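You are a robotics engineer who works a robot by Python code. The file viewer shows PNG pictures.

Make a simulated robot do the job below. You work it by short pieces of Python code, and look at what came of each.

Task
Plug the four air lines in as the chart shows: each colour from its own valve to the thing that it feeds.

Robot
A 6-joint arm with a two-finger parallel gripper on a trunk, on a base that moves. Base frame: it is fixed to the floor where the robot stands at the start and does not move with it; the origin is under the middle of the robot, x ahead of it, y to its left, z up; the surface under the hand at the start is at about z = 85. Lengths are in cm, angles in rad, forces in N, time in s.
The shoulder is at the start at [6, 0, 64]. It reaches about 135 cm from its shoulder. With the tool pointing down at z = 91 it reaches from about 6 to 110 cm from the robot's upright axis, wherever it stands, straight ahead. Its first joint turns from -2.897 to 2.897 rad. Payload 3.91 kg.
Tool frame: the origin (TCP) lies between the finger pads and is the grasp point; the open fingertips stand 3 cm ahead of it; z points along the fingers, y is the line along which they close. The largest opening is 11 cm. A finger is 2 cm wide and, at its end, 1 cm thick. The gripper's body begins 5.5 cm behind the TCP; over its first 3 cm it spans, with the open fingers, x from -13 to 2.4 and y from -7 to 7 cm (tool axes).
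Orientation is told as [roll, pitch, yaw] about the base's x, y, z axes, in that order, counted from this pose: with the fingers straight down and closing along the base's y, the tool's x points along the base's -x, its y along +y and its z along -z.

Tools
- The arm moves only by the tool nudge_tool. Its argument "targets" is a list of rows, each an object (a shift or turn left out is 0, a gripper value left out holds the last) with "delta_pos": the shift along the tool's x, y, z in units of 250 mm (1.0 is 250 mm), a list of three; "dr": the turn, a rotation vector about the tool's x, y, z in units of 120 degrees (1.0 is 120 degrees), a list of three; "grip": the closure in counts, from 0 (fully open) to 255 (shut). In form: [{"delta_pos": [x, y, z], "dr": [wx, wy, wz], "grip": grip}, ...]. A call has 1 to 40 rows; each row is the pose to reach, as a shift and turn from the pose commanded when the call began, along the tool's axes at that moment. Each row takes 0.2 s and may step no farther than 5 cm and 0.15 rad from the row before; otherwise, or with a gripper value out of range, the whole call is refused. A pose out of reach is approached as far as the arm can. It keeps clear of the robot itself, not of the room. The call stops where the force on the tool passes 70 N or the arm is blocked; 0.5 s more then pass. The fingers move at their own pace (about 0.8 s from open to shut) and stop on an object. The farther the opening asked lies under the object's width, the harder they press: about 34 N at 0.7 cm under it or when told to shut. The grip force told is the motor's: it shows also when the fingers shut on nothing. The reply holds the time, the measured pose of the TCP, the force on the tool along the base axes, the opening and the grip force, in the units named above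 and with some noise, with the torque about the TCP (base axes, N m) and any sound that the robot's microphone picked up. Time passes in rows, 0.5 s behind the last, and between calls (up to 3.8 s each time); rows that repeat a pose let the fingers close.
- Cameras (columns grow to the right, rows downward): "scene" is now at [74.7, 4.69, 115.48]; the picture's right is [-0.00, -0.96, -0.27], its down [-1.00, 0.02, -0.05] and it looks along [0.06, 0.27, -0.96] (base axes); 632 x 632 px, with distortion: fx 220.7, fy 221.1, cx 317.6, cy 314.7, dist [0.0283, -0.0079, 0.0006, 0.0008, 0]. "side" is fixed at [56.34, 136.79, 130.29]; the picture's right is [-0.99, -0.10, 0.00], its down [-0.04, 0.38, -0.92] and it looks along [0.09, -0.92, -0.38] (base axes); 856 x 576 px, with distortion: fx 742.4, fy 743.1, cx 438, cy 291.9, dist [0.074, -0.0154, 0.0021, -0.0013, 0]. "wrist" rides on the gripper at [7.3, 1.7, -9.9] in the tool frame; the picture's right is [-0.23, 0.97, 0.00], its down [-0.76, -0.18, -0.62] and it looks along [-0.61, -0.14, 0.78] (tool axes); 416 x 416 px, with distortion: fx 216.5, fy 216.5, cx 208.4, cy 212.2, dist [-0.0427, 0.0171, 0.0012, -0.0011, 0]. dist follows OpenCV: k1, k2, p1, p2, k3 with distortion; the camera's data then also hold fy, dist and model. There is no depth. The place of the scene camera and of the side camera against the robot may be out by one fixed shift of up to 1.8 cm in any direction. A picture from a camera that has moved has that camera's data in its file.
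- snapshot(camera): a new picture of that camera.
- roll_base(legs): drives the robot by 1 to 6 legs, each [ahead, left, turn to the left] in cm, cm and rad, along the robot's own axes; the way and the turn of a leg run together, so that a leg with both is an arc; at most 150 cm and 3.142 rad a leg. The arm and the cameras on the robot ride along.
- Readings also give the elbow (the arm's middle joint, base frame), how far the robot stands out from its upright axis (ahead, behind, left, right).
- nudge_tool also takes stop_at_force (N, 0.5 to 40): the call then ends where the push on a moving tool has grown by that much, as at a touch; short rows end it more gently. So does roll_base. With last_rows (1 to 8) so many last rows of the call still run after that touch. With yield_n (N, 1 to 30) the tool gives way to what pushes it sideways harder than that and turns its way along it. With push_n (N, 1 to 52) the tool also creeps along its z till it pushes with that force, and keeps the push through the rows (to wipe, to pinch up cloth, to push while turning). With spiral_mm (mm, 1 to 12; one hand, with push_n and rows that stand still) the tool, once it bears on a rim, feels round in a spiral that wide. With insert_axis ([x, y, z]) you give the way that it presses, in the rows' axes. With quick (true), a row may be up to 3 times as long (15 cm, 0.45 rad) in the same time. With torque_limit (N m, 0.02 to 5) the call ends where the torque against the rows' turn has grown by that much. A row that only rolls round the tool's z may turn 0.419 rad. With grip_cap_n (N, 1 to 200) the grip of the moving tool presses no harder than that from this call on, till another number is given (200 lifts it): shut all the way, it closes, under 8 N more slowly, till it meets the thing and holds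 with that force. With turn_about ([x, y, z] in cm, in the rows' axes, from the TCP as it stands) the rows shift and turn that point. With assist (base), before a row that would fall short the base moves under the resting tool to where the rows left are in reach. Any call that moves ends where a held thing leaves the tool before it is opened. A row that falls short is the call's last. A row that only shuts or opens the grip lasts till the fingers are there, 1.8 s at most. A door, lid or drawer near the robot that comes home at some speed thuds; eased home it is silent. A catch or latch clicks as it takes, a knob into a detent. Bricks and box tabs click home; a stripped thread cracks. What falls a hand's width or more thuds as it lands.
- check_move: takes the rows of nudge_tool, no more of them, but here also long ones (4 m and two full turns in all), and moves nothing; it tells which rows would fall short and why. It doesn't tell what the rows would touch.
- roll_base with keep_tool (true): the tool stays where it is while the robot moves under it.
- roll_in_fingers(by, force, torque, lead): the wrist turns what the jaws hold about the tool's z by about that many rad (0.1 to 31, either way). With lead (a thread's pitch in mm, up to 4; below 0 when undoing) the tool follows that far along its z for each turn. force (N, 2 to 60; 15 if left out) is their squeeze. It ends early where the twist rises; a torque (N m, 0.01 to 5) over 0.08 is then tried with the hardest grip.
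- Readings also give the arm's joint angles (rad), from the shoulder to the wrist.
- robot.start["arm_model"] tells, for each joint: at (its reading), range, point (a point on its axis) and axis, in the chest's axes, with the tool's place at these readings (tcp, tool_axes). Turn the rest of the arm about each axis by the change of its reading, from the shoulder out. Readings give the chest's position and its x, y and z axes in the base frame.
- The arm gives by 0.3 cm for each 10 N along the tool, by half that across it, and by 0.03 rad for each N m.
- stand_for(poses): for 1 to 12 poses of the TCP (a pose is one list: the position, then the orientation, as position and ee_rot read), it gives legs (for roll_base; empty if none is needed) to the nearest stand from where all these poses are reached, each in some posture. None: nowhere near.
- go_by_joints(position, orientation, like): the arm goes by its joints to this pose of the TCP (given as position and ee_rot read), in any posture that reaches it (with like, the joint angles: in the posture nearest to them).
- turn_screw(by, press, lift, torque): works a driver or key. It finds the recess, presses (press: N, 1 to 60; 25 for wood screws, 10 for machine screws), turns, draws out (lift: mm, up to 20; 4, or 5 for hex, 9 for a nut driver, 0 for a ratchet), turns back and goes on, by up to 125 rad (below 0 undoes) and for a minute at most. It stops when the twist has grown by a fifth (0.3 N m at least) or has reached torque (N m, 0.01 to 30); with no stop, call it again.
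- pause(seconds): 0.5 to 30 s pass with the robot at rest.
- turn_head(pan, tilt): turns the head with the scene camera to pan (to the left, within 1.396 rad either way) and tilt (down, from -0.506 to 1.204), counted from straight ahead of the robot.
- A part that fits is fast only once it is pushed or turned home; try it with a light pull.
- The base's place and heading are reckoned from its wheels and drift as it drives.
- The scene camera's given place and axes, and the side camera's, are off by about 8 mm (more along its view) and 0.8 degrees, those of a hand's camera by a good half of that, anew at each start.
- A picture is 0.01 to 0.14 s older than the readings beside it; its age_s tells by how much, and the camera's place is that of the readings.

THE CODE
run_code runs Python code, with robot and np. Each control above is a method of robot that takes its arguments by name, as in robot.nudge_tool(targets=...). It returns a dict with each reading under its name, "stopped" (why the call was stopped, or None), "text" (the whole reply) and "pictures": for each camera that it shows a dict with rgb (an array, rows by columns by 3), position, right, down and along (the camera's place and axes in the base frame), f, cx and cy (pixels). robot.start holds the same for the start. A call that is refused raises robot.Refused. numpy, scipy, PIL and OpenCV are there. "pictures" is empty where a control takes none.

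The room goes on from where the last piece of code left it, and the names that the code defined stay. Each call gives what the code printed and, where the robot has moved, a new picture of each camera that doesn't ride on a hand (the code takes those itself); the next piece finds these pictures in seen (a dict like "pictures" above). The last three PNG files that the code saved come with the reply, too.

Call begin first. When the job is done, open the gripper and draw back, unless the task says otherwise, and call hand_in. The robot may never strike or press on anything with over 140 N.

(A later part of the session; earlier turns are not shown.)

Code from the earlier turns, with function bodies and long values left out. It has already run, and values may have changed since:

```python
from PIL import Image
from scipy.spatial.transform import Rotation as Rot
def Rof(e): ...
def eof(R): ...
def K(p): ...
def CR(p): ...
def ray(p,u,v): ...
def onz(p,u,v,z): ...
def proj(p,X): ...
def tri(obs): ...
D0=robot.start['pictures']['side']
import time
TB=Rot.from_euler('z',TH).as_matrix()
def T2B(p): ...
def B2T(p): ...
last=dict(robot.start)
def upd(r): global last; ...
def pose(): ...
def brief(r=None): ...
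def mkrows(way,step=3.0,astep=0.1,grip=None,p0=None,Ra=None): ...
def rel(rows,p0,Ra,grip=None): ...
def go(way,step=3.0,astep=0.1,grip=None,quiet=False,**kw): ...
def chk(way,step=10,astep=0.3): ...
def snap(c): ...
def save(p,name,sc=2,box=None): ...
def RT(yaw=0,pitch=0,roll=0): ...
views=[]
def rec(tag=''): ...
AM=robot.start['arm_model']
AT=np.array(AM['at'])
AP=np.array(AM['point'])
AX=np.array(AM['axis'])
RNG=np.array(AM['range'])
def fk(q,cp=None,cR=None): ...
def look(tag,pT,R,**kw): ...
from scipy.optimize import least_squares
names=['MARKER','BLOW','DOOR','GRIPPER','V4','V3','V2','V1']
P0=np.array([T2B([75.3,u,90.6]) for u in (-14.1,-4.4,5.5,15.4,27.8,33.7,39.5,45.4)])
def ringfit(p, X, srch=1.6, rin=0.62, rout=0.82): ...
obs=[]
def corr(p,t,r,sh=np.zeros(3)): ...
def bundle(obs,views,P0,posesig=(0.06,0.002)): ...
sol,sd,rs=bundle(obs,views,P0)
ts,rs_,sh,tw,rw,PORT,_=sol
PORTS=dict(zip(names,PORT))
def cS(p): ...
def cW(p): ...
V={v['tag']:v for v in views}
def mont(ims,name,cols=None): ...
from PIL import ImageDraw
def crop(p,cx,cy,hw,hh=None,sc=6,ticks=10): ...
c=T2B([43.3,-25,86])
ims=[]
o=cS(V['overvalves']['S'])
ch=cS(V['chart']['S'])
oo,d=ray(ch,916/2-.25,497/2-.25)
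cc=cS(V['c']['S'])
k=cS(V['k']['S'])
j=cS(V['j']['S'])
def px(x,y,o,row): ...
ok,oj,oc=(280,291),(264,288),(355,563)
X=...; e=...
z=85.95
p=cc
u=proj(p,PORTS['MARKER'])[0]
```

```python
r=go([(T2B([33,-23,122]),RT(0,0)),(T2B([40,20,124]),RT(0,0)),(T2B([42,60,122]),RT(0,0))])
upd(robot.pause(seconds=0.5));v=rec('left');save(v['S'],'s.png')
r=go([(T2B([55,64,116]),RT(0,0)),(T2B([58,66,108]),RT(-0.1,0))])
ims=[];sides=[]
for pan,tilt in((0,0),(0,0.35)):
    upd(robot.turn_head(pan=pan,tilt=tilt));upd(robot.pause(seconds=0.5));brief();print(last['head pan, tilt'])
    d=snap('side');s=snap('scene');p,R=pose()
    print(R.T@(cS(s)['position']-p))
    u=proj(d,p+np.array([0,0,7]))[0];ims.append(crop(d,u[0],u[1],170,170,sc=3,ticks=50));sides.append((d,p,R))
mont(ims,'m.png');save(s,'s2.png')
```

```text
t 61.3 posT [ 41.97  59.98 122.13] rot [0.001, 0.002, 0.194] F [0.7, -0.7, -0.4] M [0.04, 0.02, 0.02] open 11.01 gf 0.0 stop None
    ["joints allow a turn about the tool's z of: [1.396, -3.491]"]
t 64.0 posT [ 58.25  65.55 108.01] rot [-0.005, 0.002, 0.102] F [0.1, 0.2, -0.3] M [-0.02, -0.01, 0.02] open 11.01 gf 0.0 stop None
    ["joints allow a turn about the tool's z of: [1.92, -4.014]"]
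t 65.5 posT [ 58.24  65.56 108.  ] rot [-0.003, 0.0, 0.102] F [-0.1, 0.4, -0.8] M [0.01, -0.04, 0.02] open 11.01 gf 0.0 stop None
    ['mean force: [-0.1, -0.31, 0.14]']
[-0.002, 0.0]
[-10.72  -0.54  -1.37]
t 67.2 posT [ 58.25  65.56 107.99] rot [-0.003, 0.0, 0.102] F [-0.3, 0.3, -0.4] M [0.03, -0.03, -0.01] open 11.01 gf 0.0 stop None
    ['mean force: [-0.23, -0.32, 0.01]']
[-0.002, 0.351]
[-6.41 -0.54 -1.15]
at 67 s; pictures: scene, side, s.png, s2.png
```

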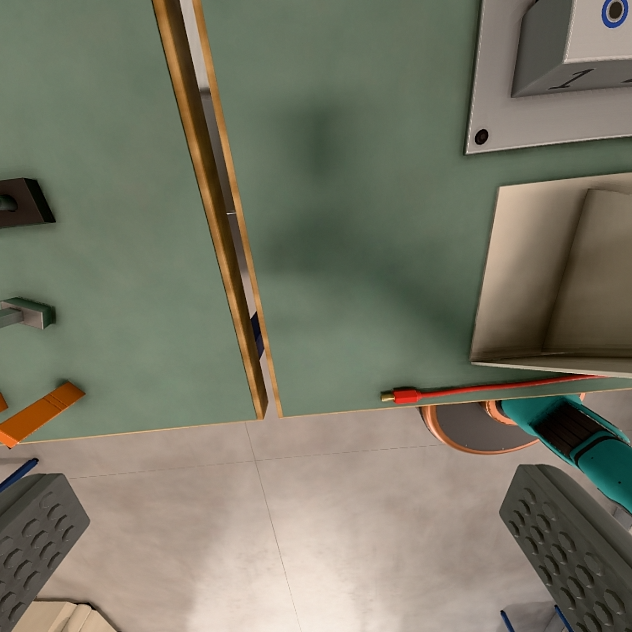

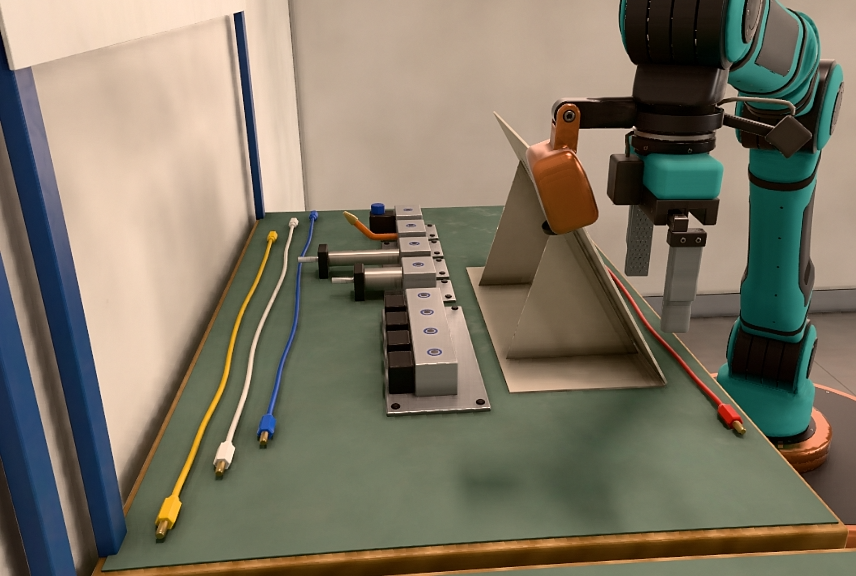

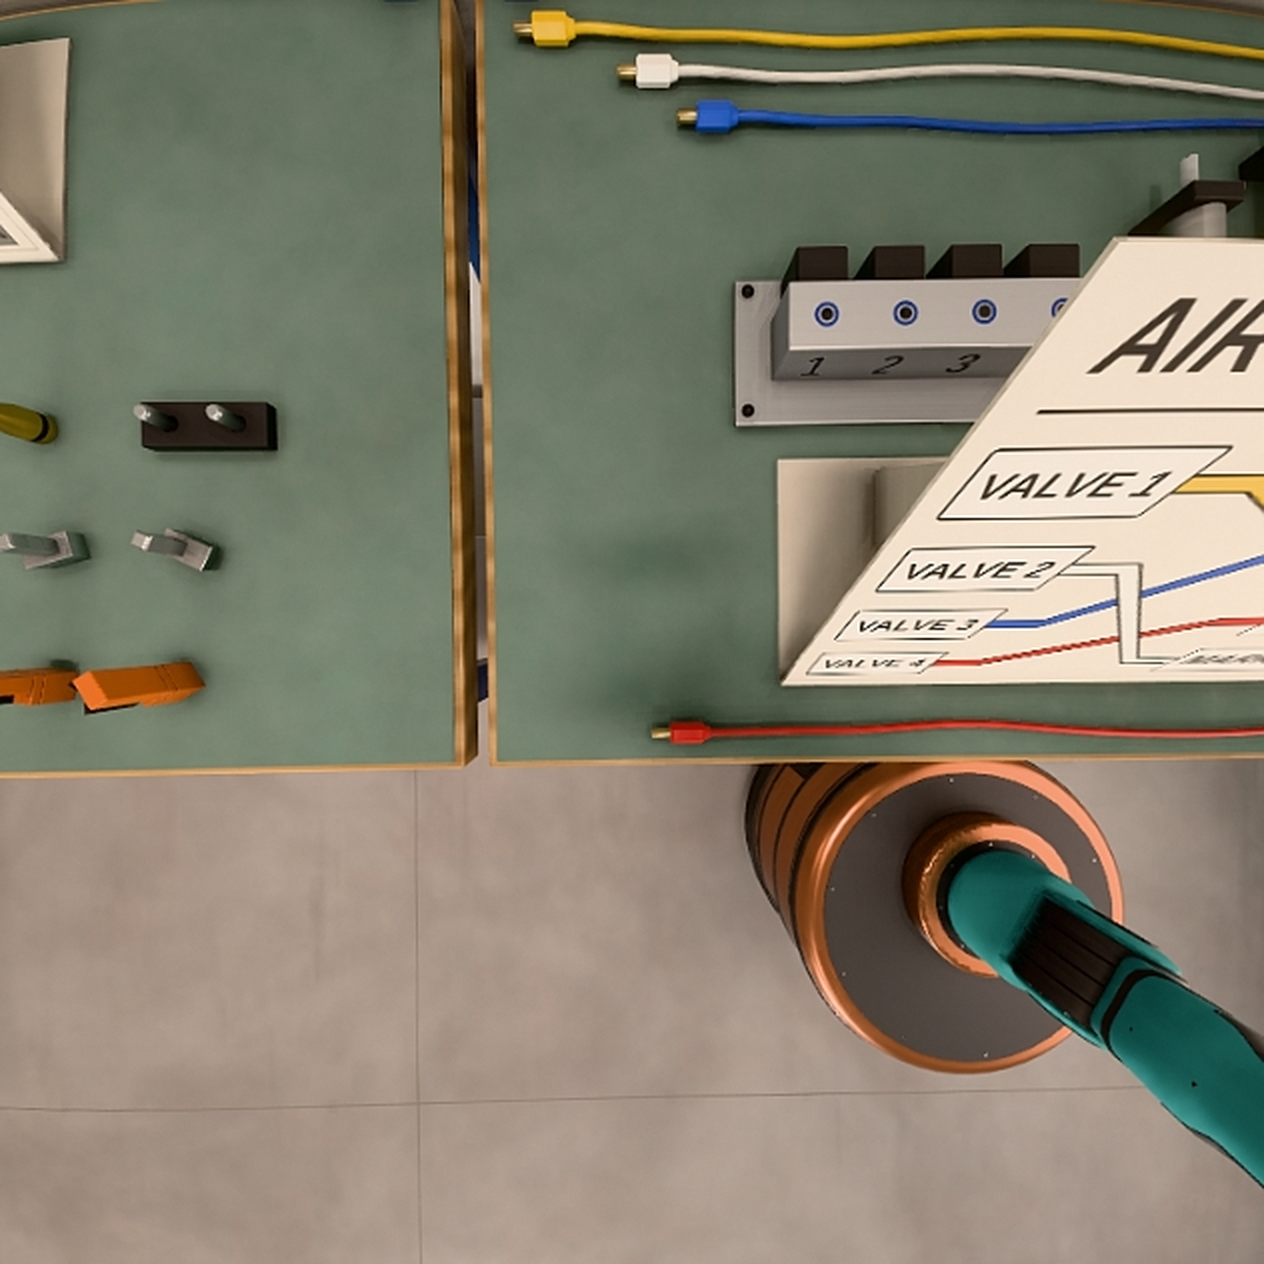

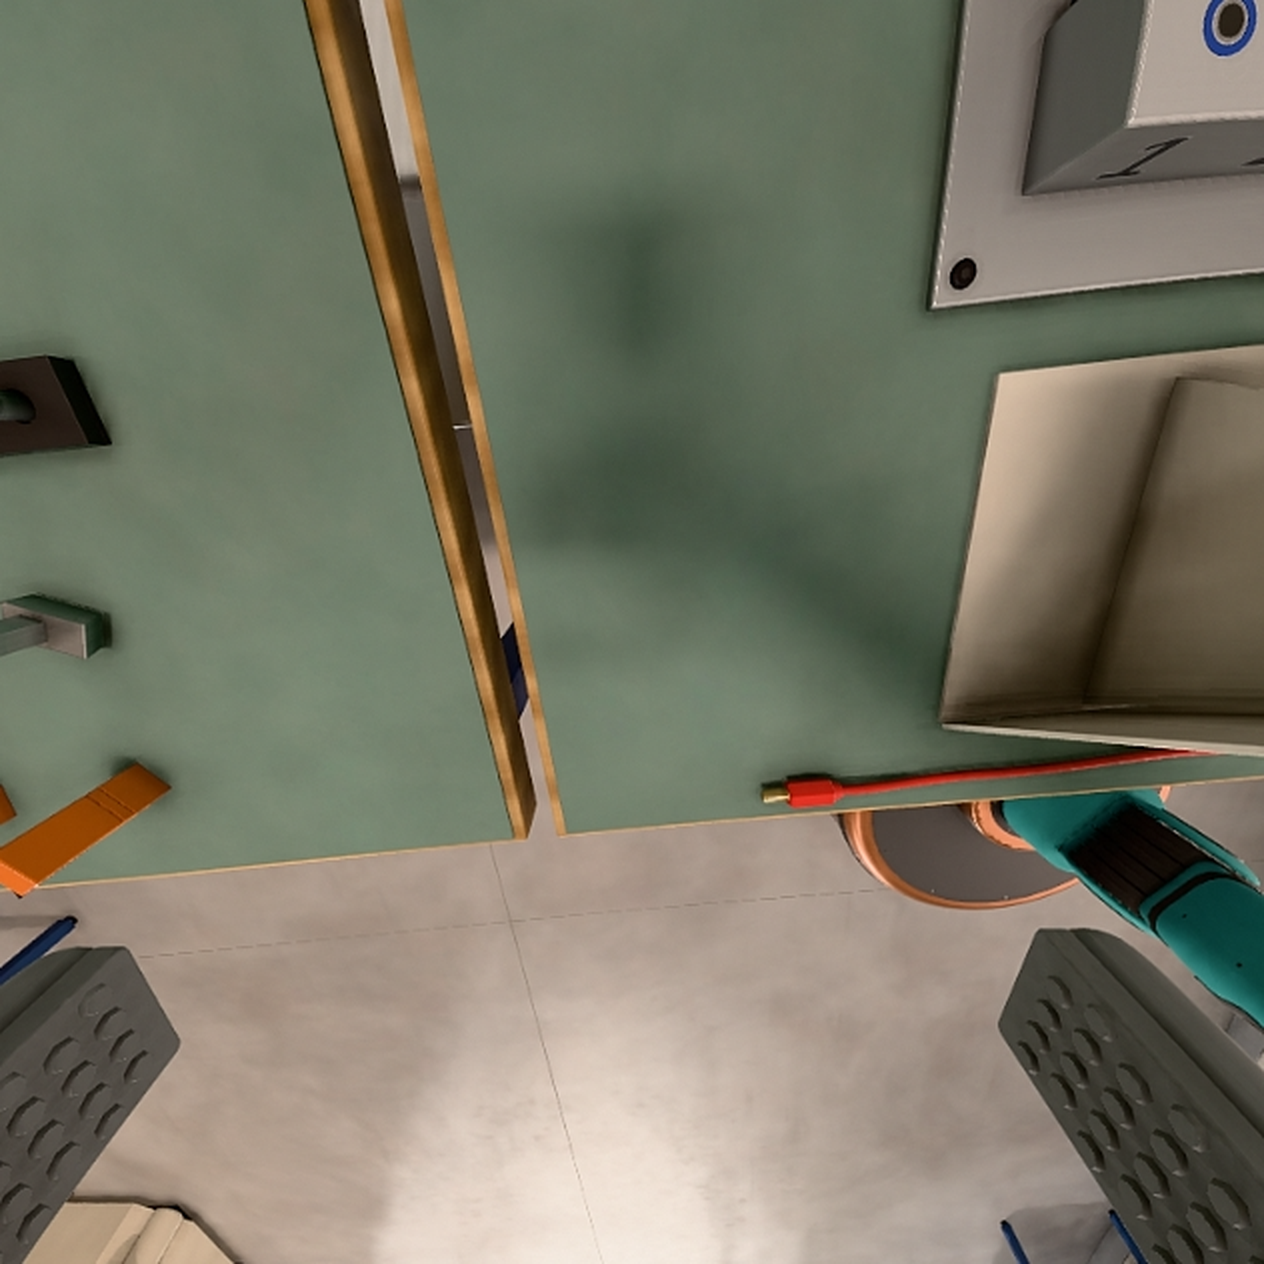

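```python
# calibrate side camera on ports + fingertips
def overlay(d,p,R,pts,im,col='yellow'):
    x0,y0,sc=im.info['o'];dr=ImageDraw.Draw(im)
    uv=proj(d,[p+R@np.array(a,float) for a in pts]);uv=(uv-[x0,y0]+.5)*sc
    for a in uv: dr.ellipse([a[0]-2,a[1]-2,a[0]+2,a[1]+2],fill=col)
    return uv
d=D0
po=[]
for k_ in names:
    r=ringfit(d,PORTS[k_]+np.array([0.5,0.5,0]),srch=1.4);print(k_,None if r is None else (r[0],r[1],B2T(r[2])))
ims=[]
for d,p,R in sides:
    u=proj(d,p+np.array([0,0,8]))[0];im=crop(d,u[0]-10,u[1],160,175,sc=3,ticks=50)
    overlay(d,p,R,[(x,0,z) for x in range(-14,13,2) for z in range(-20,5,2)],im)
    overlay(d,p,R,[(1,6.5,3),(-1,6.5,3),(1,-5.5,3),(-1,-5.5,3),(7.3,1.7,-9.9),(0,0,0),(0,0,-20.5)],im,'red')
    ims.append(im)
mont(ims,'m.png')
```

```text
MARKER (array([398.8 , 215.77]), np.float32(0.22416174), array([ 76.4 , -11.93,  90.23]))
BLOW (array([396.12, 227.29]), np.float32(0.33038476), array([77.22, -4.77, 90.23]))
DOOR (array([414.87, 242.59]), np.float32(0.37689772), array([74.45,  4.14, 90.23]))
GRIPPER (array([418.4 , 263.03]), np.float32(0.543249), array([74.58, 14.23, 90.25]))
V4 (array([423.55, 294.54]), np.float32(0.7482188), array([74.78, 27.08, 90.24]))
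V3 (array([426.63, 311.54]), np.float32(0.7596823), array([74.83, 32.97, 90.24]))
V2 (array([430.15, 330.35]), np.float32(0.7956625), array([74.87, 38.8 , 90.22]))
V1 (array([434.09, 351.53]), np.float32(0.83675426), array([74.89, 44.46, 90.11]))
at 67 s; pictures: m.png
```

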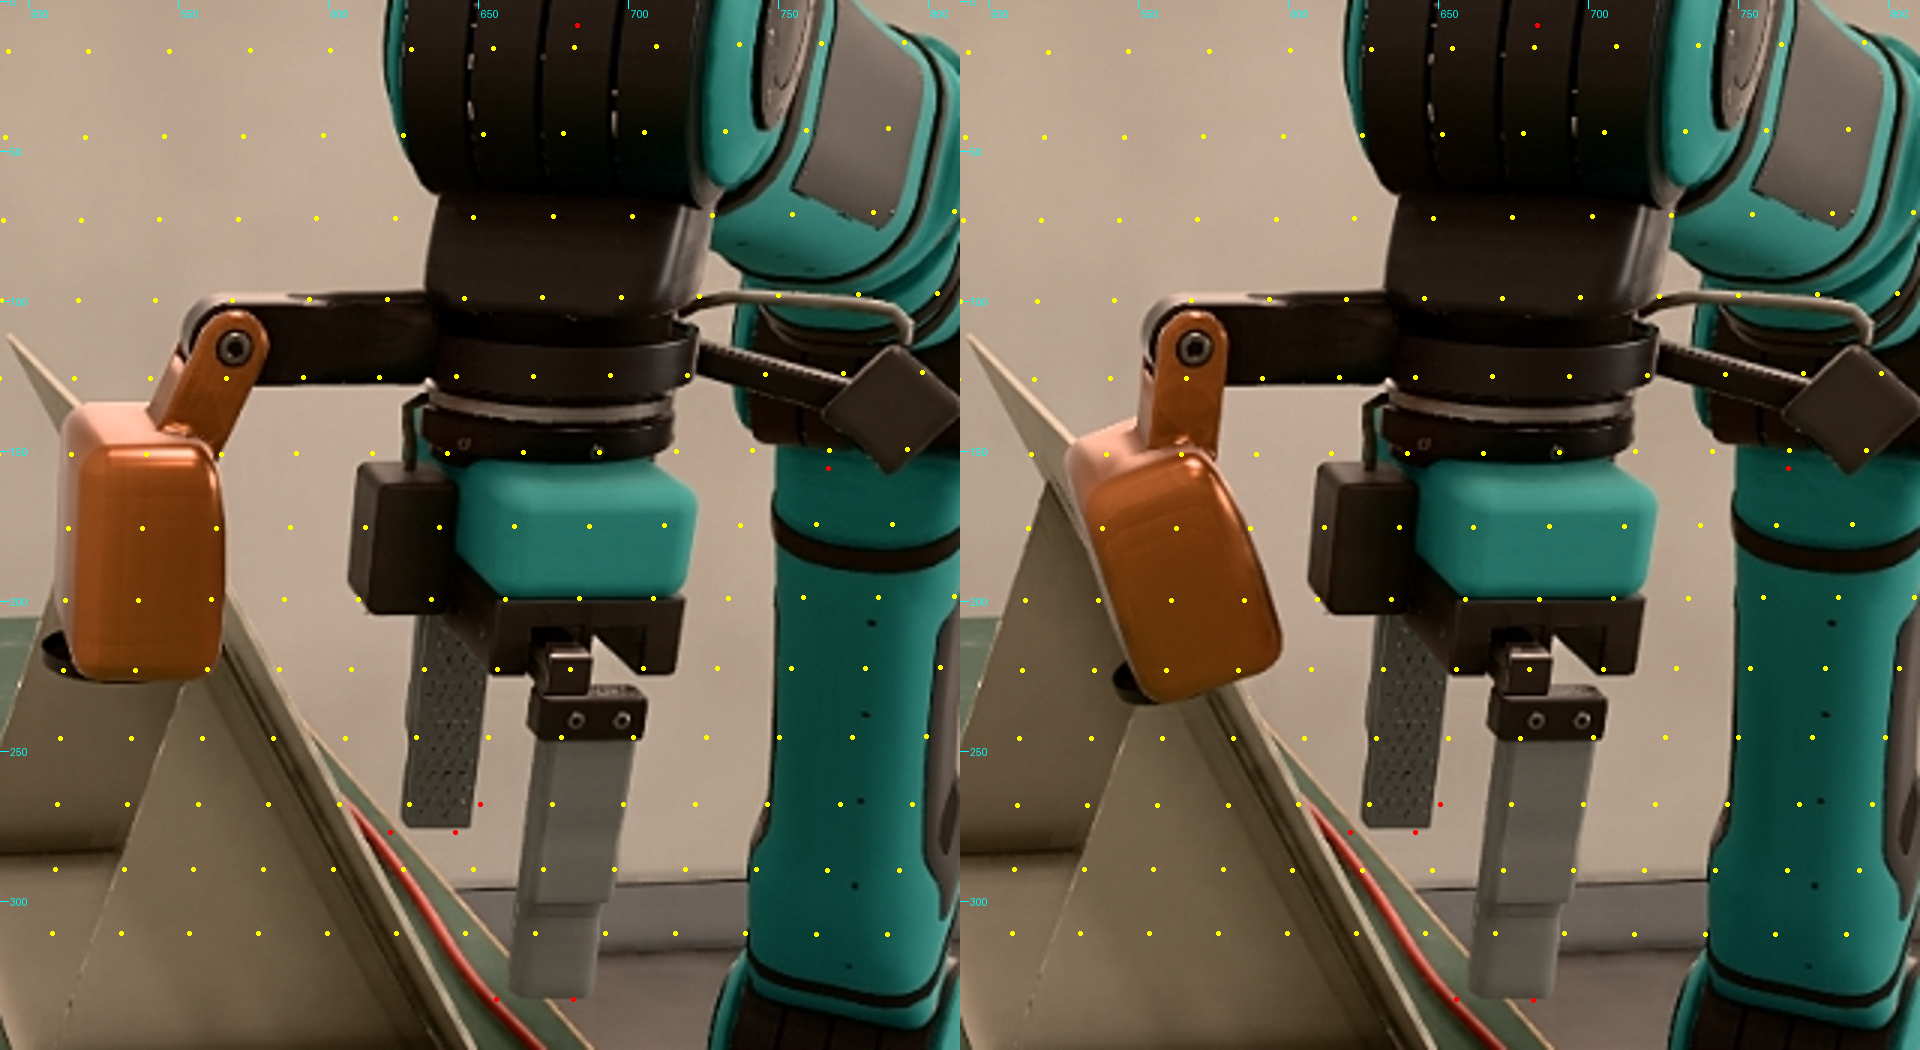

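```python
lf=cS(V['left']['S'])
def tt(l): 
    X,e=tri([(p,u/2-.25,v_/2-.25) for p,u,v_ in l]);return B2T(X),e
print('nozzle',tt([(cc,267,6),(o,1133,510)]))
print('knob',tt([(cc,611,258),(o,1232,589)]))
print('rod',tt([(o,951,441),(lf,1189,157)]))
print('doorblock',tt([(o,991,473),(cc,122,24)]))
print('sol',tt([(o,483,603),(lf,796,247)]))
print('sign',B2T(tri([(ch,1187/2,115/2),(D0,485/2,22/2)])[0]))
# wall base from floor line
for uv in((1100,297),(1250,297),(1100,337)): print(B2T(onz(k,uv[0]/2,uv[1]/2,10 if uv[1]<300 else 0)))
# rail half width from wrist picture (rail lower edge, x=2.4,z=-5.5)
w_=cW(V['k']['W']);p_,R_=V['k']['pos'],Rof(V['k']['rot'])
for uv in((140/3,870/3),(1200/3,712/3),(20/3,1052/3)):
    oo,dd=ray(w_,*uv);oo=R_.T@(oo-p_);dd=R_.T@dd;print('rail',oo+dd*(2.4-oo[0])/dd[0])
# fingertip corners in tool frame from both cameras
s35=cS(s);p_,R_=sides[1][1],sides[1][2]
for uv in((180,1045),(130,950),(1000,1025),(1037,932)):
    oo,dd=ray(s35,uv[0]/2-.25,uv[1]/2-.25);oo=R_.T@(oo-p_);dd=R_.T@dd;yy=5.5*np.sign(dd[1]);print('tip S',oo+dd*(yy-oo[1])/dd[1])
w_=cW(V['k']['W']);p_,R_=V['k']['pos'],Rof(V['k']['rot'])
for uv in((388/3,565/3),(425/3,620/3),(893/3,457/3),(893/3,530/3)):
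    oo,dd=ray(w_,*uv);oo=R_.T@(oo-p_);dd=R_.T@dd;yy=5.5*np.sign(uv[0]-200);print('tip W',oo+dd*(yy-oo[1])/dd[1])
```

```text
Traceback (most recent call last):
  File "code14", line 2, in <module>
    lf=cS(V['left']['S'])
          ~^^^^^^^^
KeyError: 'left'
at 67 s; pictures: none, as the robot has not moved
```

```python
V={v['tag']:v for v in views}
lf=cS(V['left']['S'])
def tt(l): 
    X,e=tri([(p,u/2-.25,v_/2-.25) for p,u,v_ in l]);return B2T(X),e
print('nozzle',tt([(cc,267,6),(o,1133,510)]))
print('knob',tt([(cc,611,258),(o,1232,589)]))
print('rod',tt([(o,951,441),(lf,1189,157)]))
print('doorblock',tt([(o,991,473),(cc,122,24)]))
print('sol',tt([(o,483,603),(lf,796,247)]))
print('sign',B2T(tri([(ch,1187/2,115/2),(D0,485/2,22/2)])[0]))
for uv in((1100,297),(1250,297),(1100,337)): print(B2T(onz(k,uv[0]/2,uv[1]/2,10 if uv[1]<300 else 0)))
w_=cW(V['k']['W']);p_,R_=V['k']['pos'],Rof(V['k']['rot'])
for uv in((140/3,870/3),(1200/3,712/3),(20/3,1052/3)):
    oo,dd=ray(w_,*uv);oo=R_.T@(oo-p_);dd=R_.T@dd;print('rail',oo+dd*(2.4-oo[0])/dd[0])
s35=cS(s);p_,R_=sides[1][1],sides[1][2]
for uv in((180,1045),(130,950),(1000,1025),(1037,932)):
    oo,dd=ray(s35,uv[0]/2-.25,uv[1]/2-.25);oo=R_.T@(oo-p_);dd=R_.T@dd;yy=5.5*np.sign(dd[1]);print('tip S',oo+dd*(yy-oo[1])/dd[1])
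w_=cW(V['k']['W']);p_,R_=V['k']['pos'],Rof(V['k']['rot'])
for uv in((388/3,565/3),(425/3,620/3),(893/3,457/3),(893/3,530/3)):
    oo,dd=ray(w_,*uv);oo=R_.T@(oo-p_);dd=R_.T@dd;yy=5.5*np.sign(uv[0]-200);print('tip W',oo+dd*(yy-oo[1])/dd[1])
s35_=s35
print('orange',tt([(lf,75,680),(s35,0,862)]),B2T(onz(lf,205/2,688/2,85.2)),B2T(onz(lf,220/2,560/2,85.2)),B2T(onz(lf,277/2,430/2,85.2)),B2T(onz(lf,67/2,260/2,85.2)))
```

```text
nozzle (array([87.29, -5.14, 93.1 ]), array([0.03, 0.03]))
knob (array([ 81.38, -15.15,  91.22]), array([0., 0.]))
rod (array([100.67,  -1.99,  76.25]), array([1.77, 1.77]))
doorblock (array([91.35,  2.9 , 89.84]), array([0.04, 0.04]))
sol (array([81.2 , 46.19, 88.96]), array([0.31, 0.31]))
sign [104.23 -31.81 125.27]
[ 107.62 -115.47   10.  ]
[ 107.91 -145.43   10.  ]
[ 106.31 -126.05    0.  ]
rail [ 2.4  -5.11 -6.02]
rail [ 2.4   5.31 -6.05]
rail [ 2.4  -5.15 -7.76]
tip S [0.82 5.5  2.66]
tip S [-0.96  5.5   2.7 ]
tip S [ 0.75 -5.5   2.66]
tip S [-0.99 -5.5   2.69]
tip W [ 0.93 -5.5   2.44]
tip W [-0.89 -5.5   2.72]
tip W [0.86 5.5  2.54]
tip W [-0.82  5.5   2.47]
orange (array([49.39, 97.46, 91.79]), array([0.29, 0.29])) [47.95 95.28 85.2 ] [58.67 93.84 85.2 ] [69.51 88.9  85.2 ] [ 83.65 105.78  85.2 ]
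at 67 s; pictures: none, as the robot has not moved
```

```python
# ---- table frame localisation (table -> base): X_b = TB@X_t + TO
TO=np.zeros(3)
def T2B(p): return np.array(p,float)@TB.T+TO
def B2T(p): return (np.array(p,float)-TO)@TB
PT={n:B2T(p) for n,p in PORTS.items()}
for n in PT: PT[n][2]=90.23
BOX={'table':([40.5,-33.8,78],[107,72,85.2]),'table2':([40.5,73.5,78],[107,190,85.2]),'wall':([107.3,-200,0],[130,200,250]),
'postL':([104.5,66.2,85],[108,80,200]),'postR':([104.5,-32,85],[108,-27.8,200]),'sign':([103.8,-34,124.5],[108,200,200]),
'valves':([73,24.2,85],[78,47.7,90.25]),'sol':([78,25,85],[81.3,47,89.3]),'vplate':([70,22,85],[81.5,50,85.8]),
'gcyl':([78,12,85],[86.3,17.8,90]),'grod':([86,14.3,87],[89.5,15.6,88.6]),'dcyl':([78,2.2,85],[91.8,7.6,90]),'drod':([91,4.3,87],[95,5.6,88.6]),
'nozzle':([78,-5.9,86],[88,-4.3,93.4]),'marker':([78,-17.2,85],[84,-13,91.5]),'nb':([44,88,85],[72,130,95]),'nbstand':([82,104,85],[104,150,112])}
for n in names[:4]: BOX['b'+n]=([73,PT[n][1]-3.6,85],[78,PT[n][1]+3.6,90.25])
BN=list(BOX);BL=np.array([BOX[n][0] for n in BN],float);BH=np.array([BOX[n][1] for n in BN],float)
TRI=np.array([[47.2,85.2],[66.7,85.2],[62.8,111.9],[62.3,111.9]])
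def sd_chart(P):
    q=P[:,[0,2]];dm=np.full(len(P),1e9);ins=np.ones(len(P),bool)
    for i in range(4):
        a,b=TRI[i],TRI[(i+1)%4];e=b-a;t=np.clip((q-a)@e/(e@e),0,1);dm=np.minimum(dm,np.linalg.norm(q-a-t[:,None]*e,axis=1))
        ins&=(e[0]*(q[:,1]-a[1])-e[1]*(q[:,0]-a[0]))>=0
    d2=np.where(ins,-dm,dm);du=np.abs(P[:,1]-25.65)-21.3
    return np.minimum(np.maximum(d2,du),0)+np.hypot(np.maximum(d2,0),np.maximum(du,0))
def sdf(P):
    q=np.maximum(BL[None]-P[:,None],P[:,None]-BH[None])
    d=np.linalg.norm(np.maximum(q,0),axis=2)+np.minimum(q.max(2),0)
    return np.concatenate([d,sd_chart(P)[:,None]],1)
def boxpts(lo,hi,ds=1.0):
    ax=[np.linspace(a,b,max(2,int(np.ceil((b-a)/ds))+1)) for a,b in zip(lo,hi)]
    G=np.stack(np.meshgrid(*ax,indexing='ij'),-1).reshape(-1,3)
    on=((np.isclose(G,lo))|(np.isclose(G,hi))).sum(1)>=2
    return G[on]
def handpts(op,tilt):
    L=[]
    def add(n,P,r=0): L.append((n,P,r))
    h=op/2
    add('finger',np.vstack([boxpts([-1,h,-3],[1,h+1.1,3]),boxpts([-1,-h-1.1,-3],[1,-h,3])]))
    add('carrier',boxpts([-1.5,-h-1.6,-5.5],[1.5,h+1.6,-3],1.5))
    add('body',boxpts([-2.8,-5.5,-10.5],[2.8,5.5,-5.6],1.5))
    add('box',boxpts([-4.6,-2.5,-10.5],[-2.5,2.5,-6.3],2))
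    add('wcam',np.array([[8.4,1.9,-11.3],[9,1.9,-13.3]]),1.9)
    H=boxpts([-13,-4.3,-11.4],[-9.1,4.3,-5.2],1.5);pv=np.array([-8.7,0,-13.3])
    add('head',(H-pv)@Rot.from_euler('y',tilt).as_matrix().T+pv)
    add('hbr',np.array([[-8.7,0,-13.3],[-6,0,-13.3]]),1.8)
    add('flange',np.array([[0,0,-12.],[0,0,-15]]),4.2)
    add('wrist',np.array([[0,0,-20.5]]),6.3)
    return L
def chest_at(bx,by,bh):   # base pose in TABLE coords -> chest in base coords
    Rb=TB@Rot.from_euler('z',bh).as_matrix()
    return T2B([bx,by,0])+Rb@np.array([6.2,0,63.93]),Rb
def chest_now(): return np.array(last['chest position']),np.array(last['chest axes']).T
def ik(p,R,q0,ch):
    q=np.array(q0,float);idx=[0,1,3,4,5,6]
    for it in range(40):
        t,Rt,P,A=fka(q,*ch)
        e=np.concatenate([p-t,30*Rot.from_matrix(R@Rt.T).as_rotvec()])
        if np.linalg.norm(e)<0.02:break
        J=np.stack([np.concatenate([np.cross(A[i],t-P[i]),30*A[i]]) for i in idx],1)
        dq=J.T@np.linalg.solve(J@J.T+1.0*np.eye(6),e);m=np.abs(dq).max()
        q[idx]+=dq*min(1,0.3/m)
    return q,np.linalg.norm(e)
AXN=AX/np.maximum(np.linalg.norm(AX,axis=1,keepdims=True),1e-9)
def rod(a,t):
    Kx=np.array([[0,-a[2],a[1]],[a[2],0,-a[0]],[-a[1],a[0],0]]);return np.eye(3)+np.sin(t)*Kx+(1-np.cos(t))*Kx@Kx
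ATCP=np.array(AM['tcp']);ATA=np.array(AM['tool_axes']).T
def fka(q,cp,cR):
    R=cR.copy();t=cp.copy();P=[];A=[]
    for i in range(7):
        P.append(R@AP[i]+t);A.append(R@AXN[i])
        if i!=2:
            Ri=rod(AXN[i],q[i]-AT[i]);t=t+R@(AP[i]-Ri@AP[i]);R=R@Ri
    return R@ATCP+t,R@ATA,np.array(P),np.array(A)
def armpts(q,ch):
    t,R,P,A=fka(q,*ch);s=np.linspace(0,1,14)[:,None]
    return [('upper',P[1]+(P[3]-P[1])*s,7.5),('elbow',P[3]+(P[4]-P[3])*s[::3],7.5),('fore',P[4]+(P[5]-P[4])*s,(6.2-1.4*s[:,0]))]
def clear(p,R,q,ch,op=3,tilt=0.5):
    res={}
    for n,P,r in [(n,p+P@R.T,r) for n,P,r in handpts(op,tilt)]+armpts(q,ch):
        d=sdf(B2T(P))-(np.reshape(r,(-1,1)) if np.ndim(r) else r)
        i,j=np.unravel_index(d.argmin(),d.shape);res[n]=(round(float(d[i,j]),1),(BN+['chart'])[j])
    return res
def jmargin(q): 
    m=np.minimum(q-RNG[:,0],RNG[:,1]-q);m[2]=9;return round(float(m.min()),2),int(m.argmin())
def report(name,p,R,ch,q0=None,op=3,tilt=0.5,thr=4):
    if q0 is None:
        best=None
        az=np.arctan2(*(ch[1].T@(p-20.5*R[:,2]-ch[0]))[[1,0]])
        for q4 in(0,1.2,-1.2):
            for q6 in(0,2,-2):
                q,e=ik(p,R,[-az,0.3,0,1.3,q4,1.3,q6],ch);q[[4,6]]=(q[[4,6]]+np.pi)%(2*np.pi)-np.pi
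                sc_=e+(5 if q[5]<0 else 0)+(5 if q[3]<0 else 0)
                if best is None or sc_<best[0]:best=(sc_,q,e)
                if sc_<0.05:break
            if best[0]<0.05:break
        q,e=best[1:]
    else: q,e=ik(p,R,q0,ch)
    c=clear(p,R,q,ch,op,tilt)
    print(f'{name:12s} err {e:.2f} q',q[[0,1,3,4,5,6]],'jm',jmargin(q),{k:v for k,v in c.items() if v[0]<thr})
    return q
BETA=np.radians(40)
def Rlean(az,lean,roll=0,hose_up=True):
    # tool back leans toward azimuth az (table frame, 0=+w, pi/2=+u). hose_up: +x of tool on upper side (insertion); else lower side (pick-up)
    d=np.array([np.cos(az),np.sin(az),0]);up=np.array([0,0,1.])
    z=-(np.cos(lean)*up+np.sin(lean)*d)
    x=(np.sin(lean)*up-np.cos(lean)*d)*(1 if hose_up else -1)
    R=np.stack([x,np.cross(z,x),z],1)
    return TB@Rot.from_rotvec(d*roll).as_matrix()@R
def pickpose(c,az,a=np.pi/2-BETA,roll=0,tipz=85.32,back=0.35):
    # c: body centre (table), az: direction of the hose from the plug
    R=Rlean(az,a,roll,False);d=np.array([np.cos(az),np.sin(az),0])
    c1=T2B(np.array([c[0],c[1],tipz])+back*d)
    p=c1-R@np.array([1,0,3.])
    if roll: 
        cc_=T2B([c[0],c[1],86.0]);p=p+R[:,1]*((cc_-p)@R[:,1])
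    return p,R
p,R=pickpose([94.5,-26,86],np.pi/2)
TIP0=R.T@(T2B([94.5,-26-3.05,86])-p);SD0=R.T@(TB@np.array([0,-1,0.]));print('tip in tool',TIP0,SD0)
def inspose(port,az,depth=1.6,tip=TIP0,beta=BETA):
    R=Rlean(az,beta);return T2B(PT[port]-[0,0,depth])-R@tip,R
rad=np.radians
for st in[(6,-40,0.4),(12,-45,0.5)]:
    ch=chest_at(*st);print('STAND',st)
    for n,c in{'blueR':(94.6,-27.5),'whiteR':(98.3,-22.7),'yelR':(101.5,-14.2),'redR':(43.5,-24.4)}.items(): report(n,*pickpose(c,np.pi/2),ch)
    for n in names[:4]:
        for az in(-90,-120,-150): report(n+str(az),*inspose(n,rad(az)),ch)
```

```text
tip in tool [-1.71 -0.    5.17] [-0.64  0.    0.77]
STAND (6, -40, 0.4)
blueR        err 0.01 q [ 0.08  0.53  1.34 -0.81  1.62  2.01] jm (0.39, 5) {'finger': (0.1, 'table'), 'carrier': (3.6, 'table'), 'wcam': (1.7, 'table')}
whiteR       err 0.00 q [ 0.04  0.63  1.18 -0.81  1.68  1.98] jm (0.32, 5) {'finger': (0.1, 'table'), 'carrier': (3.6, 'table'), 'body': (3.5, 'wall'), 'wcam': (1.7, 'table'), 'wrist': (2.7, 'wall'), 'upper': (2.1, 'table')}
yelR         err 0.01 q [-0.03  0.76  0.95 -0.8   1.8   1.96] jm (0.2, 5) {'finger': (0.1, 'table'), 'carrier': (2.7, 'wall'), 'body': (0.3, 'wall'), 'box': (3.3, 'wall'), 'wcam': (1.7, 'table'), 'head': (1.5, 'wall'), 'flange': (1.6, 'wall'), 'wrist': (-0.5, 'wall'), 'upper': (-2.0, 'table'), 'fore': (1.0, 'wall')}
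redR         err 0.00 q [-0.37 -0.17  2.24 -0.59  1.73  2.45] jm (0.27, 5) {'finger': (0.1, 'table'), 'carrier': (3.6, 'table'), 'wcam': (1.7, 'table')}
MARKER-90    err 0.01 q [0.28 0.11 1.79 0.74 1.25 1.44] jm (0.76, 5) {'finger': (-0.0, 'marker')}
MARKER-120   err 0.00 q [ 0.23 -0.01  1.92  0.7   0.87  1.9 ] jm (0.64, 3) {'finger': (0.4, 'marker')}
MARKER-150   err 0.01 q [ 0.11 -0.08  1.99  0.29  0.56  2.72] jm (0.29, 6) {'finger': (0.5, 'bMARKER')}
BLOW-90      err 0.00 q [0.13 0.14 1.75 0.74 1.16 1.56] jm (0.82, 3) {'finger': (-0.0, 'nozzle'), 'head': (-0.2, 'marker')}
BLOW-120     err 0.01 q [0.07 0.03 1.88 0.64 0.78 2.07] jm (0.69, 3) {'finger': (-0.0, 'nozzle'), 'head': (1.1, 'bMARKER')}
BLOW-150     err 0.00 q [-0.06 -0.02  1.93  0.08  0.53  3.02] jm (-0.02, 6) {'finger': (0.5, 'bBLOW')}
DOOR-90      err 0.00 q [-0.    0.2   1.68  0.73  1.08  1.68] jm (0.89, 3) {'finger': (0.5, 'bDOOR'), 'body': (3.1, 'nozzle'), 'box': (2.2, 'nozzle'), 'head': (-0.0, 'nozzle')}
DOOR-120     err 0.00 q [-0.08  0.1   1.8   0.56  0.71  2.25] jm (0.76, 6) {'finger': (0.5, 'bDOOR'), 'body': (3.2, 'nozzle'), 'head': (1.1, 'bBLOW')}
DOOR-150     err 0.00 q [-0.2   0.07  1.84 -0.1   0.54 -3.  ] jm (0.01, 6) {'finger': (0.5, 'bDOOR'), 'carrier': (3.1, 'chart'), 'body': (-0.3, 'chart'), 'box': (2.2, 'chart'), 'head': (0.6, 'chart'), 'flange': (1.0, 'chart'), 'wrist': (0.7, 'chart'), 'fore': (2.2, 'chart')}
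GRIPPER-90   err 0.01 q [-0.13  0.27  1.58  0.71  1.02  1.8 ] jm (0.99, 5) {'finger': (0.5, 'bGRIPPER'), 'head': (1.1, 'bDOOR')}
GRIPPER-120  err 0.01 q [-0.21  0.18  1.7   0.46  0.67  2.43] jm (0.57, 6) {'finger': (0.5, 'bGRIPPER'), 'body': (0.7, 'chart'), 'box': (2.4, 'chart'), 'head': (-0.7, 'chart'), 'hbr': (2.4, 'chart'), 'flange': (1.6, 'chart'), 'wrist': (-1.0, 'chart'), 'fore': (-0.0, 'chart')}
GRIPPER-150  err 0.00 q [-0.32  0.17  1.72 -0.23  0.58 -2.79] jm (0.21, 6) {'finger': (0.5, 'bGRIPPER'), 'carrier': (3.1, 'chart'), 'body': (-1.2, 'chart'), 'box': (-1.1, 'chart'), 'head': (-5.9, 'chart'), 'hbr': (-4.0, 'chart'), 'flange': (-2.6, 'chart'), 'wrist': (-7.1, 'chart'), 'fore': (-5.6, 'chart')}
STAND (12, -45, 0.5)
blueR        err 0.02 q [ 0.1   0.47  1.44 -0.79  1.64  2.08] jm (0.37, 5) {'finger': (0.1, 'table'), 'carrier': (3.6, 'table'), 'wcam': (1.7, 'table'), 'upper': (2.8, 'table')}
whiteR       err 0.01 q [ 0.07  0.56  1.29 -0.78  1.7   2.06] jm (0.31, 5) {'finger': (0.1, 'table'), 'carrier': (3.6, 'table'), 'body': (3.5, 'wall'), 'wcam': (1.7, 'table'), 'wrist': (2.7, 'wall'), 'upper': (0.0, 'table')}
yelR         err 0.01 q [ 0.    0.69  1.07 -0.77  1.81  2.05] jm (0.2, 5) {'finger': (0.1, 'table'), 'carrier': (2.7, 'wall'), 'body': (0.3, 'wall'), 'box': (3.3, 'wall'), 'wcam': (1.7, 'table'), 'head': (1.5, 'wall'), 'flange': (1.6, 'wall'), 'wrist': (-0.5, 'wall'), 'upper': (-3.3, 'table'), 'fore': (1.0, 'wall')}
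redR         err 0.00 q [-0.43 -0.18  2.25 -0.49  1.81  2.57] jm (0.2, 5) {'finger': (0.1, 'table'), 'carrier': (3.6, 'table'), 'wcam': (1.7, 'table')}
MARKER-90    err 0.02 q [0.3  0.03 1.88 0.75 1.19 1.5 ] jm (0.68, 3) {'finger': (-0.0, 'marker')}
MARKER-120   err 0.00 q [ 0.23 -0.09  2.    0.67  0.81  1.99] jm (0.56, 3) {'finger': (0.4, 'marker')}
MARKER-150   err 0.00 q [ 0.09 -0.14  2.06  0.14  0.54  2.93] jm (0.07, 6) {'finger': (0.5, 'bMARKER')}
BLOW-90      err 0.00 q [0.14 0.07 1.83 0.75 1.09 1.62] jm (0.74, 3) {'finger': (-0.0, 'nozzle'), 'head': (-0.2, 'marker')}
BLOW-120     err 0.00 q [ 0.06 -0.03  1.94  0.59  0.72  2.18] jm (0.62, 3) {'finger': (-0.0, 'nozzle'), 'head': (1.1, 'bMARKER')}
BLOW-150     err 0.01 q [-0.08 -0.06  1.98 -0.07  0.53 -3.04] jm (-0.04, 6) {'finger': (0.5, 'bBLOW')}
DOOR-90      err 0.00 q [-0.    0.14  1.75  0.73  1.01  1.75] jm (0.82, 3) {'finger': (0.5, 'bDOOR'), 'body': (3.1, 'nozzle'), 'box': (2.2, 'nozzle'), 'head': (-0.0, 'nozzle')}
DOOR-120     err 0.01 q [-0.09  0.05  1.85  0.49  0.65  2.38] jm (0.62, 6) {'finger': (0.5, 'bDOOR'), 'body': (3.2, 'nozzle'), 'head': (1.1, 'bBLOW')}
DOOR-150     err 0.00 q [-0.22  0.04  1.87 -0.24  0.56 -2.79] jm (0.21, 6) {'finger': (0.5, 'bDOOR'), 'carrier': (3.1, 'chart'), 'body': (-0.3, 'chart'), 'box': (2.2, 'chart'), 'head': (0.6, 'chart'), 'flange': (1.0, 'chart'), 'wrist': (0.7, 'chart'), 'fore': (2.2, 'chart')}
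GRIPPER-90   err 0.00 q [-0.12  0.23  1.63  0.7   0.95  1.87] jm (0.93, 3) {'finger': (0.5, 'bGRIPPER'), 'head': (1.1, 'bDOOR')}
GRIPPER-120  err 0.00 q [-0.21  0.15  1.73  0.37  0.62  2.58] jm (0.43, 6) {'finger': (0.5, 'bGRIPPER'), 'body': (0.7, 'chart'), 'box': (2.4, 'chart'), 'head': (-0.7, 'chart'), 'hbr': (2.4, 'chart'), 'flange': (1.6, 'chart'), 'wrist': (-1.0, 'chart'), 'fore': (0.3, 'chart')}
GRIPPER-150  err 0.00 q [-0.33  0.15  1.74 -0.35  0.61 -2.62] jm (0.39, 6) {'finger': (0.5, 'bGRIPPER'), 'carrier': (3.1, 'chart'), 'body': (-1.2, 'chart'), 'box': (-1.1, 'chart'), 'head': (-5.9, 'chart'), 'hbr': (-4.0, 'chart'), 'flange': (-2.6, 'chart'), 'wrist': (-7.1, 'chart'), 'fore': (-5.6, 'chart')}
at 67 s; pictures: none, as the robot has not moved
```

```python
BOX['nozzle']=([83,-5.9,87],[88,-4.3,93.4]);BOX['nozzle0']=([78,-5.9,86],[83,-4.3,88.5]);BOX['marker']=([78,-17.2,85],[84,-13,89.6]);BOX['knob']=([80,-16.5,85],[82.8,-13.8,91.4])
BN=list(BOX);BL=np.array([BOX[n][0] for n in BN],float);BH=np.array([BOX[n][1] for n in BN],float)
def solve(p,R,ch,q0=None):
    az=np.arctan2(*(ch[1].T@(p-20.5*R[:,2]-ch[0]))[[1,0]]);best=None
    seeds=([q0] if q0 is not None else [])+[[-az,0.3,0,1.3,q4,1.3,q6] for q4 in(0,1.2,-1.2) for q6 in(0,2,-2)]
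    for s_ in seeds[:4]:
        q,e=ik(p,R,s_,ch);q[[4,6]]=(q[[4,6]]+np.pi)%(2*np.pi)-np.pi
        sc_=e+(5 if q[5]<0 else 0)+(5 if q[3]<0 else 0)
        if best is None or sc_<best[0]:best=(sc_,q)
        if sc_<0.05:break
    return best[1],best[0]
def armclear(q,ch):
    return min(float((sdf(B2T(P)).min(1)-r).min()) for n,P,r in armpts(q,ch))
def scan(tasks,stands,aim):
    prev={}
    for bx,by in stands:
        ch=chest_at(bx,by,np.arctan2(aim[1]-by,aim[0]-bx));out=[]
        for n,(p,R) in tasks.items():
            q,e=solve(p,R,ch,prev.get(n));
            if e<0.1:prev[n]=q
            out.append(f'{n}:{armclear(q,ch):.1f}/{jmargin(q)[0]:.2f}' if e<0.1 else f'{n}:X')
        print((bx,by),' '.join(out))
tasks={'bR':pickpose((94.6,-27.5),np.pi/2),'wR':pickpose((98.3,-22.7),np.pi/2),'yR':pickpose((100,-14.2),np.pi/2),'rR':pickpose((43.5,-24.4),np.pi/2)}
for n in('MARKER','DOOR','GRIPPER'): tasks[n]=inspose(n,rad(-102))
t0=time.time()
scan(tasks,[(0,-25),(0,-40),(6,-50),(12,-55),(18,-60),(25,-63),(32,-66),(40,-68)],(85,-5))
tasks={'bL':pickpose((94.5,52),-np.pi/2),'bL2':pickpose((92,42),-np.pi/2),'yL':pickpose((98,62),-np.pi/2),'rL':pickpose((43.5,53),-np.pi/2)}
for n in('V4','V1'): 
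    for az in(60,90):tasks[n+'_%d'%az]=inspose(n,rad(az))
scan(tasks,[(0,70),(0,80),(6,70),(6,80),(6,90),(12,90),(12,100),(18,105),(25,110)],(85,40))
print(time.time()-t0)
```

```text
(0, -25) bR:5.4/0.50 wR:4.2/0.42 yR:1.7/0.32 rR:10.8/0.27 MARKER:17.4/0.75 DOOR:10.9/0.85 GRIPPER:2.1/0.91
(0, -40) bR:5.5/0.36 wR:2.0/0.28 yR:-2.2/0.15 rR:10.9/0.32 MARKER:17.4/0.84 DOOR:11.8/0.95 GRIPPER:3.3/1.01
(6, -50) bR:4.3/0.29 wR:0.4/0.22 yR:-3.6/0.09 rR:10.8/0.22 MARKER:17.4/0.76 DOOR:12.1/0.93 GRIPPER:4.1/0.86
(12, -55) bR:5.0/0.27 wR:1.4/0.20 yR:-3.6/0.09 rR:10.8/0.16 MARKER:17.4/0.68 DOOR:12.1/0.88 GRIPPER:4.6/0.76
(18, -60) bR:6.1/0.24 wR:4.2/0.18 yR:-0.0/0.07 rR:10.8/0.12 MARKER:17.4/0.63 DOOR:12.1/0.80 GRIPPER:4.8/0.65
(25, -63) bR:6.1/0.23 wR:4.2/0.17 yR:2.5/0.07 rR:10.8/0.09 MARKER:17.4/0.55 DOOR:12.1/0.68 GRIPPER:5.1/0.54
(32, -66) bR:6.1/0.21 wR:4.2/0.16 yR:2.5/0.06 rR:10.8/-0.01 MARKER:17.4/0.49 DOOR:12.1/0.54 GRIPPER:5.2/0.40
(40, -68) bR:6.1/0.19 wR:4.2/0.15 yR:2.5/0.06 rR:10.8/-0.14 MARKER:17.4/0.43 DOOR:12.1/0.37 GRIPPER:5.2/0.24
(0, 70) bL:-6.4/0.30 bL2:-7.8/0.20 yL:-0.7/0.37 rL:6.3/0.31 V4_60:-3.1/0.49 V4_90:-3.9/0.87 V1_60:8.1/0.39 V1_90:9.1/0.74
(0, 80) bL:-3.9/0.19 bL2:-8.8/0.08 yL:2.1/0.27 rL:6.3/0.24 V4_60:-2.2/0.52 V4_90:-3.4/0.92 V1_60:10.1/0.44 V1_90:10.5/0.81
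(6, 70) bL:-5.4/0.34 bL2:-6.5/0.24 yL:-0.4/0.42 rL:6.3/0.26 V4_60:-2.1/0.54 V4_90:-3.5/0.87 V1_60:8.4/0.42 V1_90:9.2/0.76
(6, 80) bL:-3.0/0.23 bL2:-7.8/0.13 yL:2.2/0.32 rL:6.3/0.21 V4_60:-1.3/0.58 V4_90:-2.8/0.96 V1_60:10.5/0.49 V1_90:10.7/0.82
(6, 90) bL:-0.3/0.12 bL2:-6.6/-0.00 yL:0.2/0.21 rL:6.3/0.16 V4_60:0.1/0.61 V4_90:-1.6/1.01 V1_60:12.0/0.54 V1_90:11.7/0.89
(12, 90) bL:-0.8/0.16 bL2:-5.8/0.05 yL:-0.6/0.25 rL:6.3/0.14 V4_60:1.1/0.67 V4_90:-1.0/0.97 V1_60:9.0/0.59 V1_90:11.9/0.78
(12, 100) bL:-3.7/0.03 bL2:-5.7/-0.11 yL:-2.4/0.14 rL:6.3/0.09 V4_60:2.5/0.68 V4_90:0.1/0.98 V1_60:7.9/0.63 V1_90:11.0/0.88
(18, 105) bL:-6.3/0.00 bL2:-7.7/-0.14 yL:-4.8/0.12 rL:6.3/0.05 V4_60:0.5/0.74 V4_90:1.1/0.89 V1_60:3.9/0.70 V1_90:6.5/0.84
(25, 110) bL:-9.1/-0.02 bL2:-9.7/-0.17 yL:-9.4/0.09 rL:2.5/0.01 V4_60:-4.2/0.81 V4_90:-1.4/0.78 V1_60:-1.2/0.78 V1_90:0.9/0.80
0.7790052890777588
at 67 s; pictures: none, as the robot has not moved
```

```python
tasks={'b58':pickpose((92,58),-np.pi/2),'w57':pickpose((98.3,56.9),-np.pi/2),'y64':pickpose((98,64),-np.pi/2),'p88_62':pickpose((88,62),-np.pi/2)}
for az in(20,35,50):tasks['V4_%d'%az]=inspose('V4',rad(az))
tasks['V3_50']=inspose('V3',rad(50));tasks['V1_60']=inspose('V1',rad(60))
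scan(tasks,[(x,y) for x in(0,5,10) for y in(75,82,89,96,103)],(85,40))
ch=chest_at(6,92,-0.55)
for n in('V4','V3','V2','V1'):
    for az in(35,50,65): report(n+'_%d'%az,*inspose(n,rad(az)),ch)
for ro in(0,0.15,-0.15): report('rL %.2f'%ro,*pickpose((43.5,53),-np.pi/2,roll=ro),ch)
```

```text
(0, 75) b58:-1.9/0.33 w57:-2.3/0.27 y64:2.3/0.35 p88_62:-0.2/0.39 V4_20:-5.2/0.04 V4_35:-4.6/0.20 V4_50:-3.3/0.38 V3_50:-0.0/0.36 V1_60:9.2/0.42
(0, 82) b58:-0.2/0.26 w57:-0.2/0.19 y64:2.1/0.27 p88_62:1.5/0.32 V4_20:-5.2/0.03 V4_35:-3.6/0.21 V4_50:-2.5/0.40 V3_50:1.4/0.38 V1_60:10.5/0.45
(0, 89) b58:1.4/0.18 w57:-3.1/0.09 y64:0.2/0.19 p88_62:3.0/0.25 V4_20:-3.7/-0.01 V4_35:-2.1/0.19 V4_50:-1.3/0.40 V3_50:2.8/0.40 V1_60:11.8/0.49
(0, 96) b58:1.1/0.09 w57:-7.6/-0.05 y64:-2.6/0.10 p88_62:4.2/0.17 V4_20:-3.6/-0.10 V4_35:-1.0/0.16 V4_50:-0.0/0.39 V3_50:3.9/0.40 V1_60:12.2/0.51
(0, 103) b58:-3.2/-0.03 w57:X y64:-7.6/-0.04 p88_62:3.7/0.08 V4_20:X V4_35:-5.1/0.05 V4_50:1.0/0.35 V3_50:5.0/0.38 V1_60:9.9/0.53
(5, 75) b58:-1.4/0.35 w57:-1.8/0.31 y64:2.6/0.38 p88_62:0.3/0.41 V4_20:-3.9/0.11 V4_35:-3.0/0.26 V4_50:-2.3/0.43 V3_50:0.7/0.41 V1_60:9.5/0.45
(5, 82) b58:0.5/0.29 w57:0.5/0.23 y64:2.3/0.31 p88_62:2.0/0.34 V4_20:-4.5/0.10 V4_35:-2.6/0.27 V4_50:-1.6/0.45 V3_50:2.1/0.43 V1_60:10.8/0.49
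(5, 89) b58:2.2/0.21 w57:-1.0/0.15 y64:1.0/0.24 p88_62:3.6/0.27 V4_20:-2.9/0.08 V4_35:-1.4/0.27 V4_50:-0.5/0.46 V3_50:3.4/0.45 V1_60:12.1/0.53
(5, 96) b58:2.0/0.13 w57:-4.2/0.06 y64:-0.7/0.16 p88_62:4.9/0.20 V4_20:-1.5/0.04 V4_35:-0.0/0.25 V4_50:0.7/0.46 V3_50:4.6/0.46 V1_60:11.1/0.56
(5, 103) b58:-0.9/0.04 w57:-8.1/-0.08 y64:-3.7/0.06 p88_62:3.6/0.12 V4_20:-6.3/-0.06 V4_35:-0.0/0.21 V4_50:1.9/0.44 V3_50:5.1/0.46 V1_60:9.2/0.58
(10, 75) b58:-0.8/0.37 w57:-1.3/0.34 y64:2.2/0.41 p88_62:0.8/0.42 V4_20:-2.4/0.16 V4_35:-1.7/0.31 V4_50:-1.3/0.48 V3_50:1.5/0.45 V1_60:9.7/0.48
(10, 82) b58:1.2/0.31 w57:0.2/0.27 y64:1.4/0.34 p88_62:2.6/0.36 V4_20:-2.8/0.16 V4_35:-1.3/0.32 V4_50:-0.6/0.50 V3_50:2.9/0.48 V1_60:10.8/0.52
(10, 89) b58:2.6/0.24 w57:-1.0/0.19 y64:0.5/0.27 p88_62:4.3/0.29 V4_20:-2.0/0.15 V4_35:-0.3/0.33 V4_50:0.4/0.52 V3_50:4.0/0.50 V1_60:10.2/0.57
(10, 96) b58:1.3/0.16 w57:-3.2/0.11 y64:-0.7/0.20 p88_62:4.1/0.22 V4_20:-0.4/0.13 V4_35:0.9/0.32 V4_50:1.5/0.52 V3_50:5.2/0.51 V1_60:9.4/0.60
(10, 103) b58:-0.8/0.08 w57:-5.6/0.01 y64:-2.8/0.11 p88_62:2.2/0.15 V4_20:-2.5/0.08 V4_35:0.4/0.30 V4_50:2.7/0.51 V3_50:3.9/0.52 V1_60:7.9/0.63
V4_35        err 0.00 q [ 0.05  0.63  1.03 -0.66  1.73 -1.24] jm (0.28, 5) {'finger': (0.5, 'valves'), 'head': (2.2, 'sol'), 'fore': (-0.5, 'chart')}
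V4_50        err 0.01 q [ 0.04  0.55  1.17 -0.69  1.53 -1.4 ] jm (0.48, 5) {'finger': (0.5, 'valves'), 'head': (1.8, 'valves'), 'fore': (0.2, 'chart')}
V4_65        err 0.00 q [ 0.04  0.47  1.29 -0.71  1.33 -1.57] jm (0.68, 5) {'finger': (0.5, 'valves'), 'head': (1.1, 'valves'), 'fore': (0.3, 'chart')}
V3_35        err 0.02 q [ 0.    0.56  1.14 -0.64  1.73 -1.17] jm (0.28, 5) {'finger': (0.5, 'valves'), 'head': (2.2, 'sol'), 'fore': (3.1, 'chart')}
V3_50        err 0.00 q [-0.01  0.49  1.26 -0.69  1.54 -1.34] jm (0.47, 5) {'finger': (0.5, 'valves'), 'head': (1.8, 'valves')}
V3_65        err 0.00 q [-0.01  0.41  1.37 -0.72  1.34 -1.51] jm (0.66, 5) {'finger': (0.5, 'valves'), 'head': (1.1, 'valves')}
V2_35        err 0.01 q [-0.06  0.5   1.23 -0.62  1.73 -1.1 ] jm (0.28, 5) {'finger': (0.5, 'valves'), 'head': (2.8, 'sol')}
V2_50        err 0.00 q [-0.07  0.43  1.34 -0.68  1.55 -1.27] jm (0.45, 5) {'finger': (0.5, 'valves'), 'head': (2.5, 'sol')}
V2_65        err 0.01 q [-0.08  0.36  1.45 -0.72  1.37 -1.44] jm (0.64, 5) {'finger': (0.5, 'valves'), 'head': (2.4, 'valves')}
V1_35        err 0.00 q [-0.12  0.45  1.31 -0.6   1.74 -1.04] jm (0.26, 5) {'finger': (0.5, 'valves')}
V1_50        err 0.00 q [-0.14  0.39  1.41 -0.66  1.57 -1.21] jm (0.43, 5) {'finger': (0.5, 'valves')}
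V1_65        err 0.00 q [-0.14  0.32  1.51 -0.71  1.39 -1.38] jm (0.61, 5) {'finger': (0.5, 'valves')}
rL 0.00      err 0.01 q [ 0.48  0.13  1.93  0.43  1.86 -2.64] jm (0.15, 5) {'finger': (0.1, 'table'), 'carrier': (2.4, 'chart'), 'body': (0.5, 'chart'), 'wcam': (1.7, 'table')}
rL 0.15      err 0.00 q [ 0.51  0.11  1.95  0.49  1.83 -2.76] jm (0.18, 5) {'finger': (-0.3, 'table'), 'carrier': (3.0, 'chart'), 'body': (1.4, 'chart'), 'wcam': (1.4, 'table')}
rL -0.15     err 0.00 q [ 0.45  0.15  1.9   0.36  1.9  -2.52] jm (0.1, 5) {'finger': (-0.3, 'table'), 'carrier': (1.9, 'chart'), 'body': (-0.3, 'chart'), 'wcam': (2.0, 'table'), 'flange': (2.9, 'chart'), 'wrist': (2.7, 'chart')}
at 67 s; pictures: none, as the robot has not moved
```

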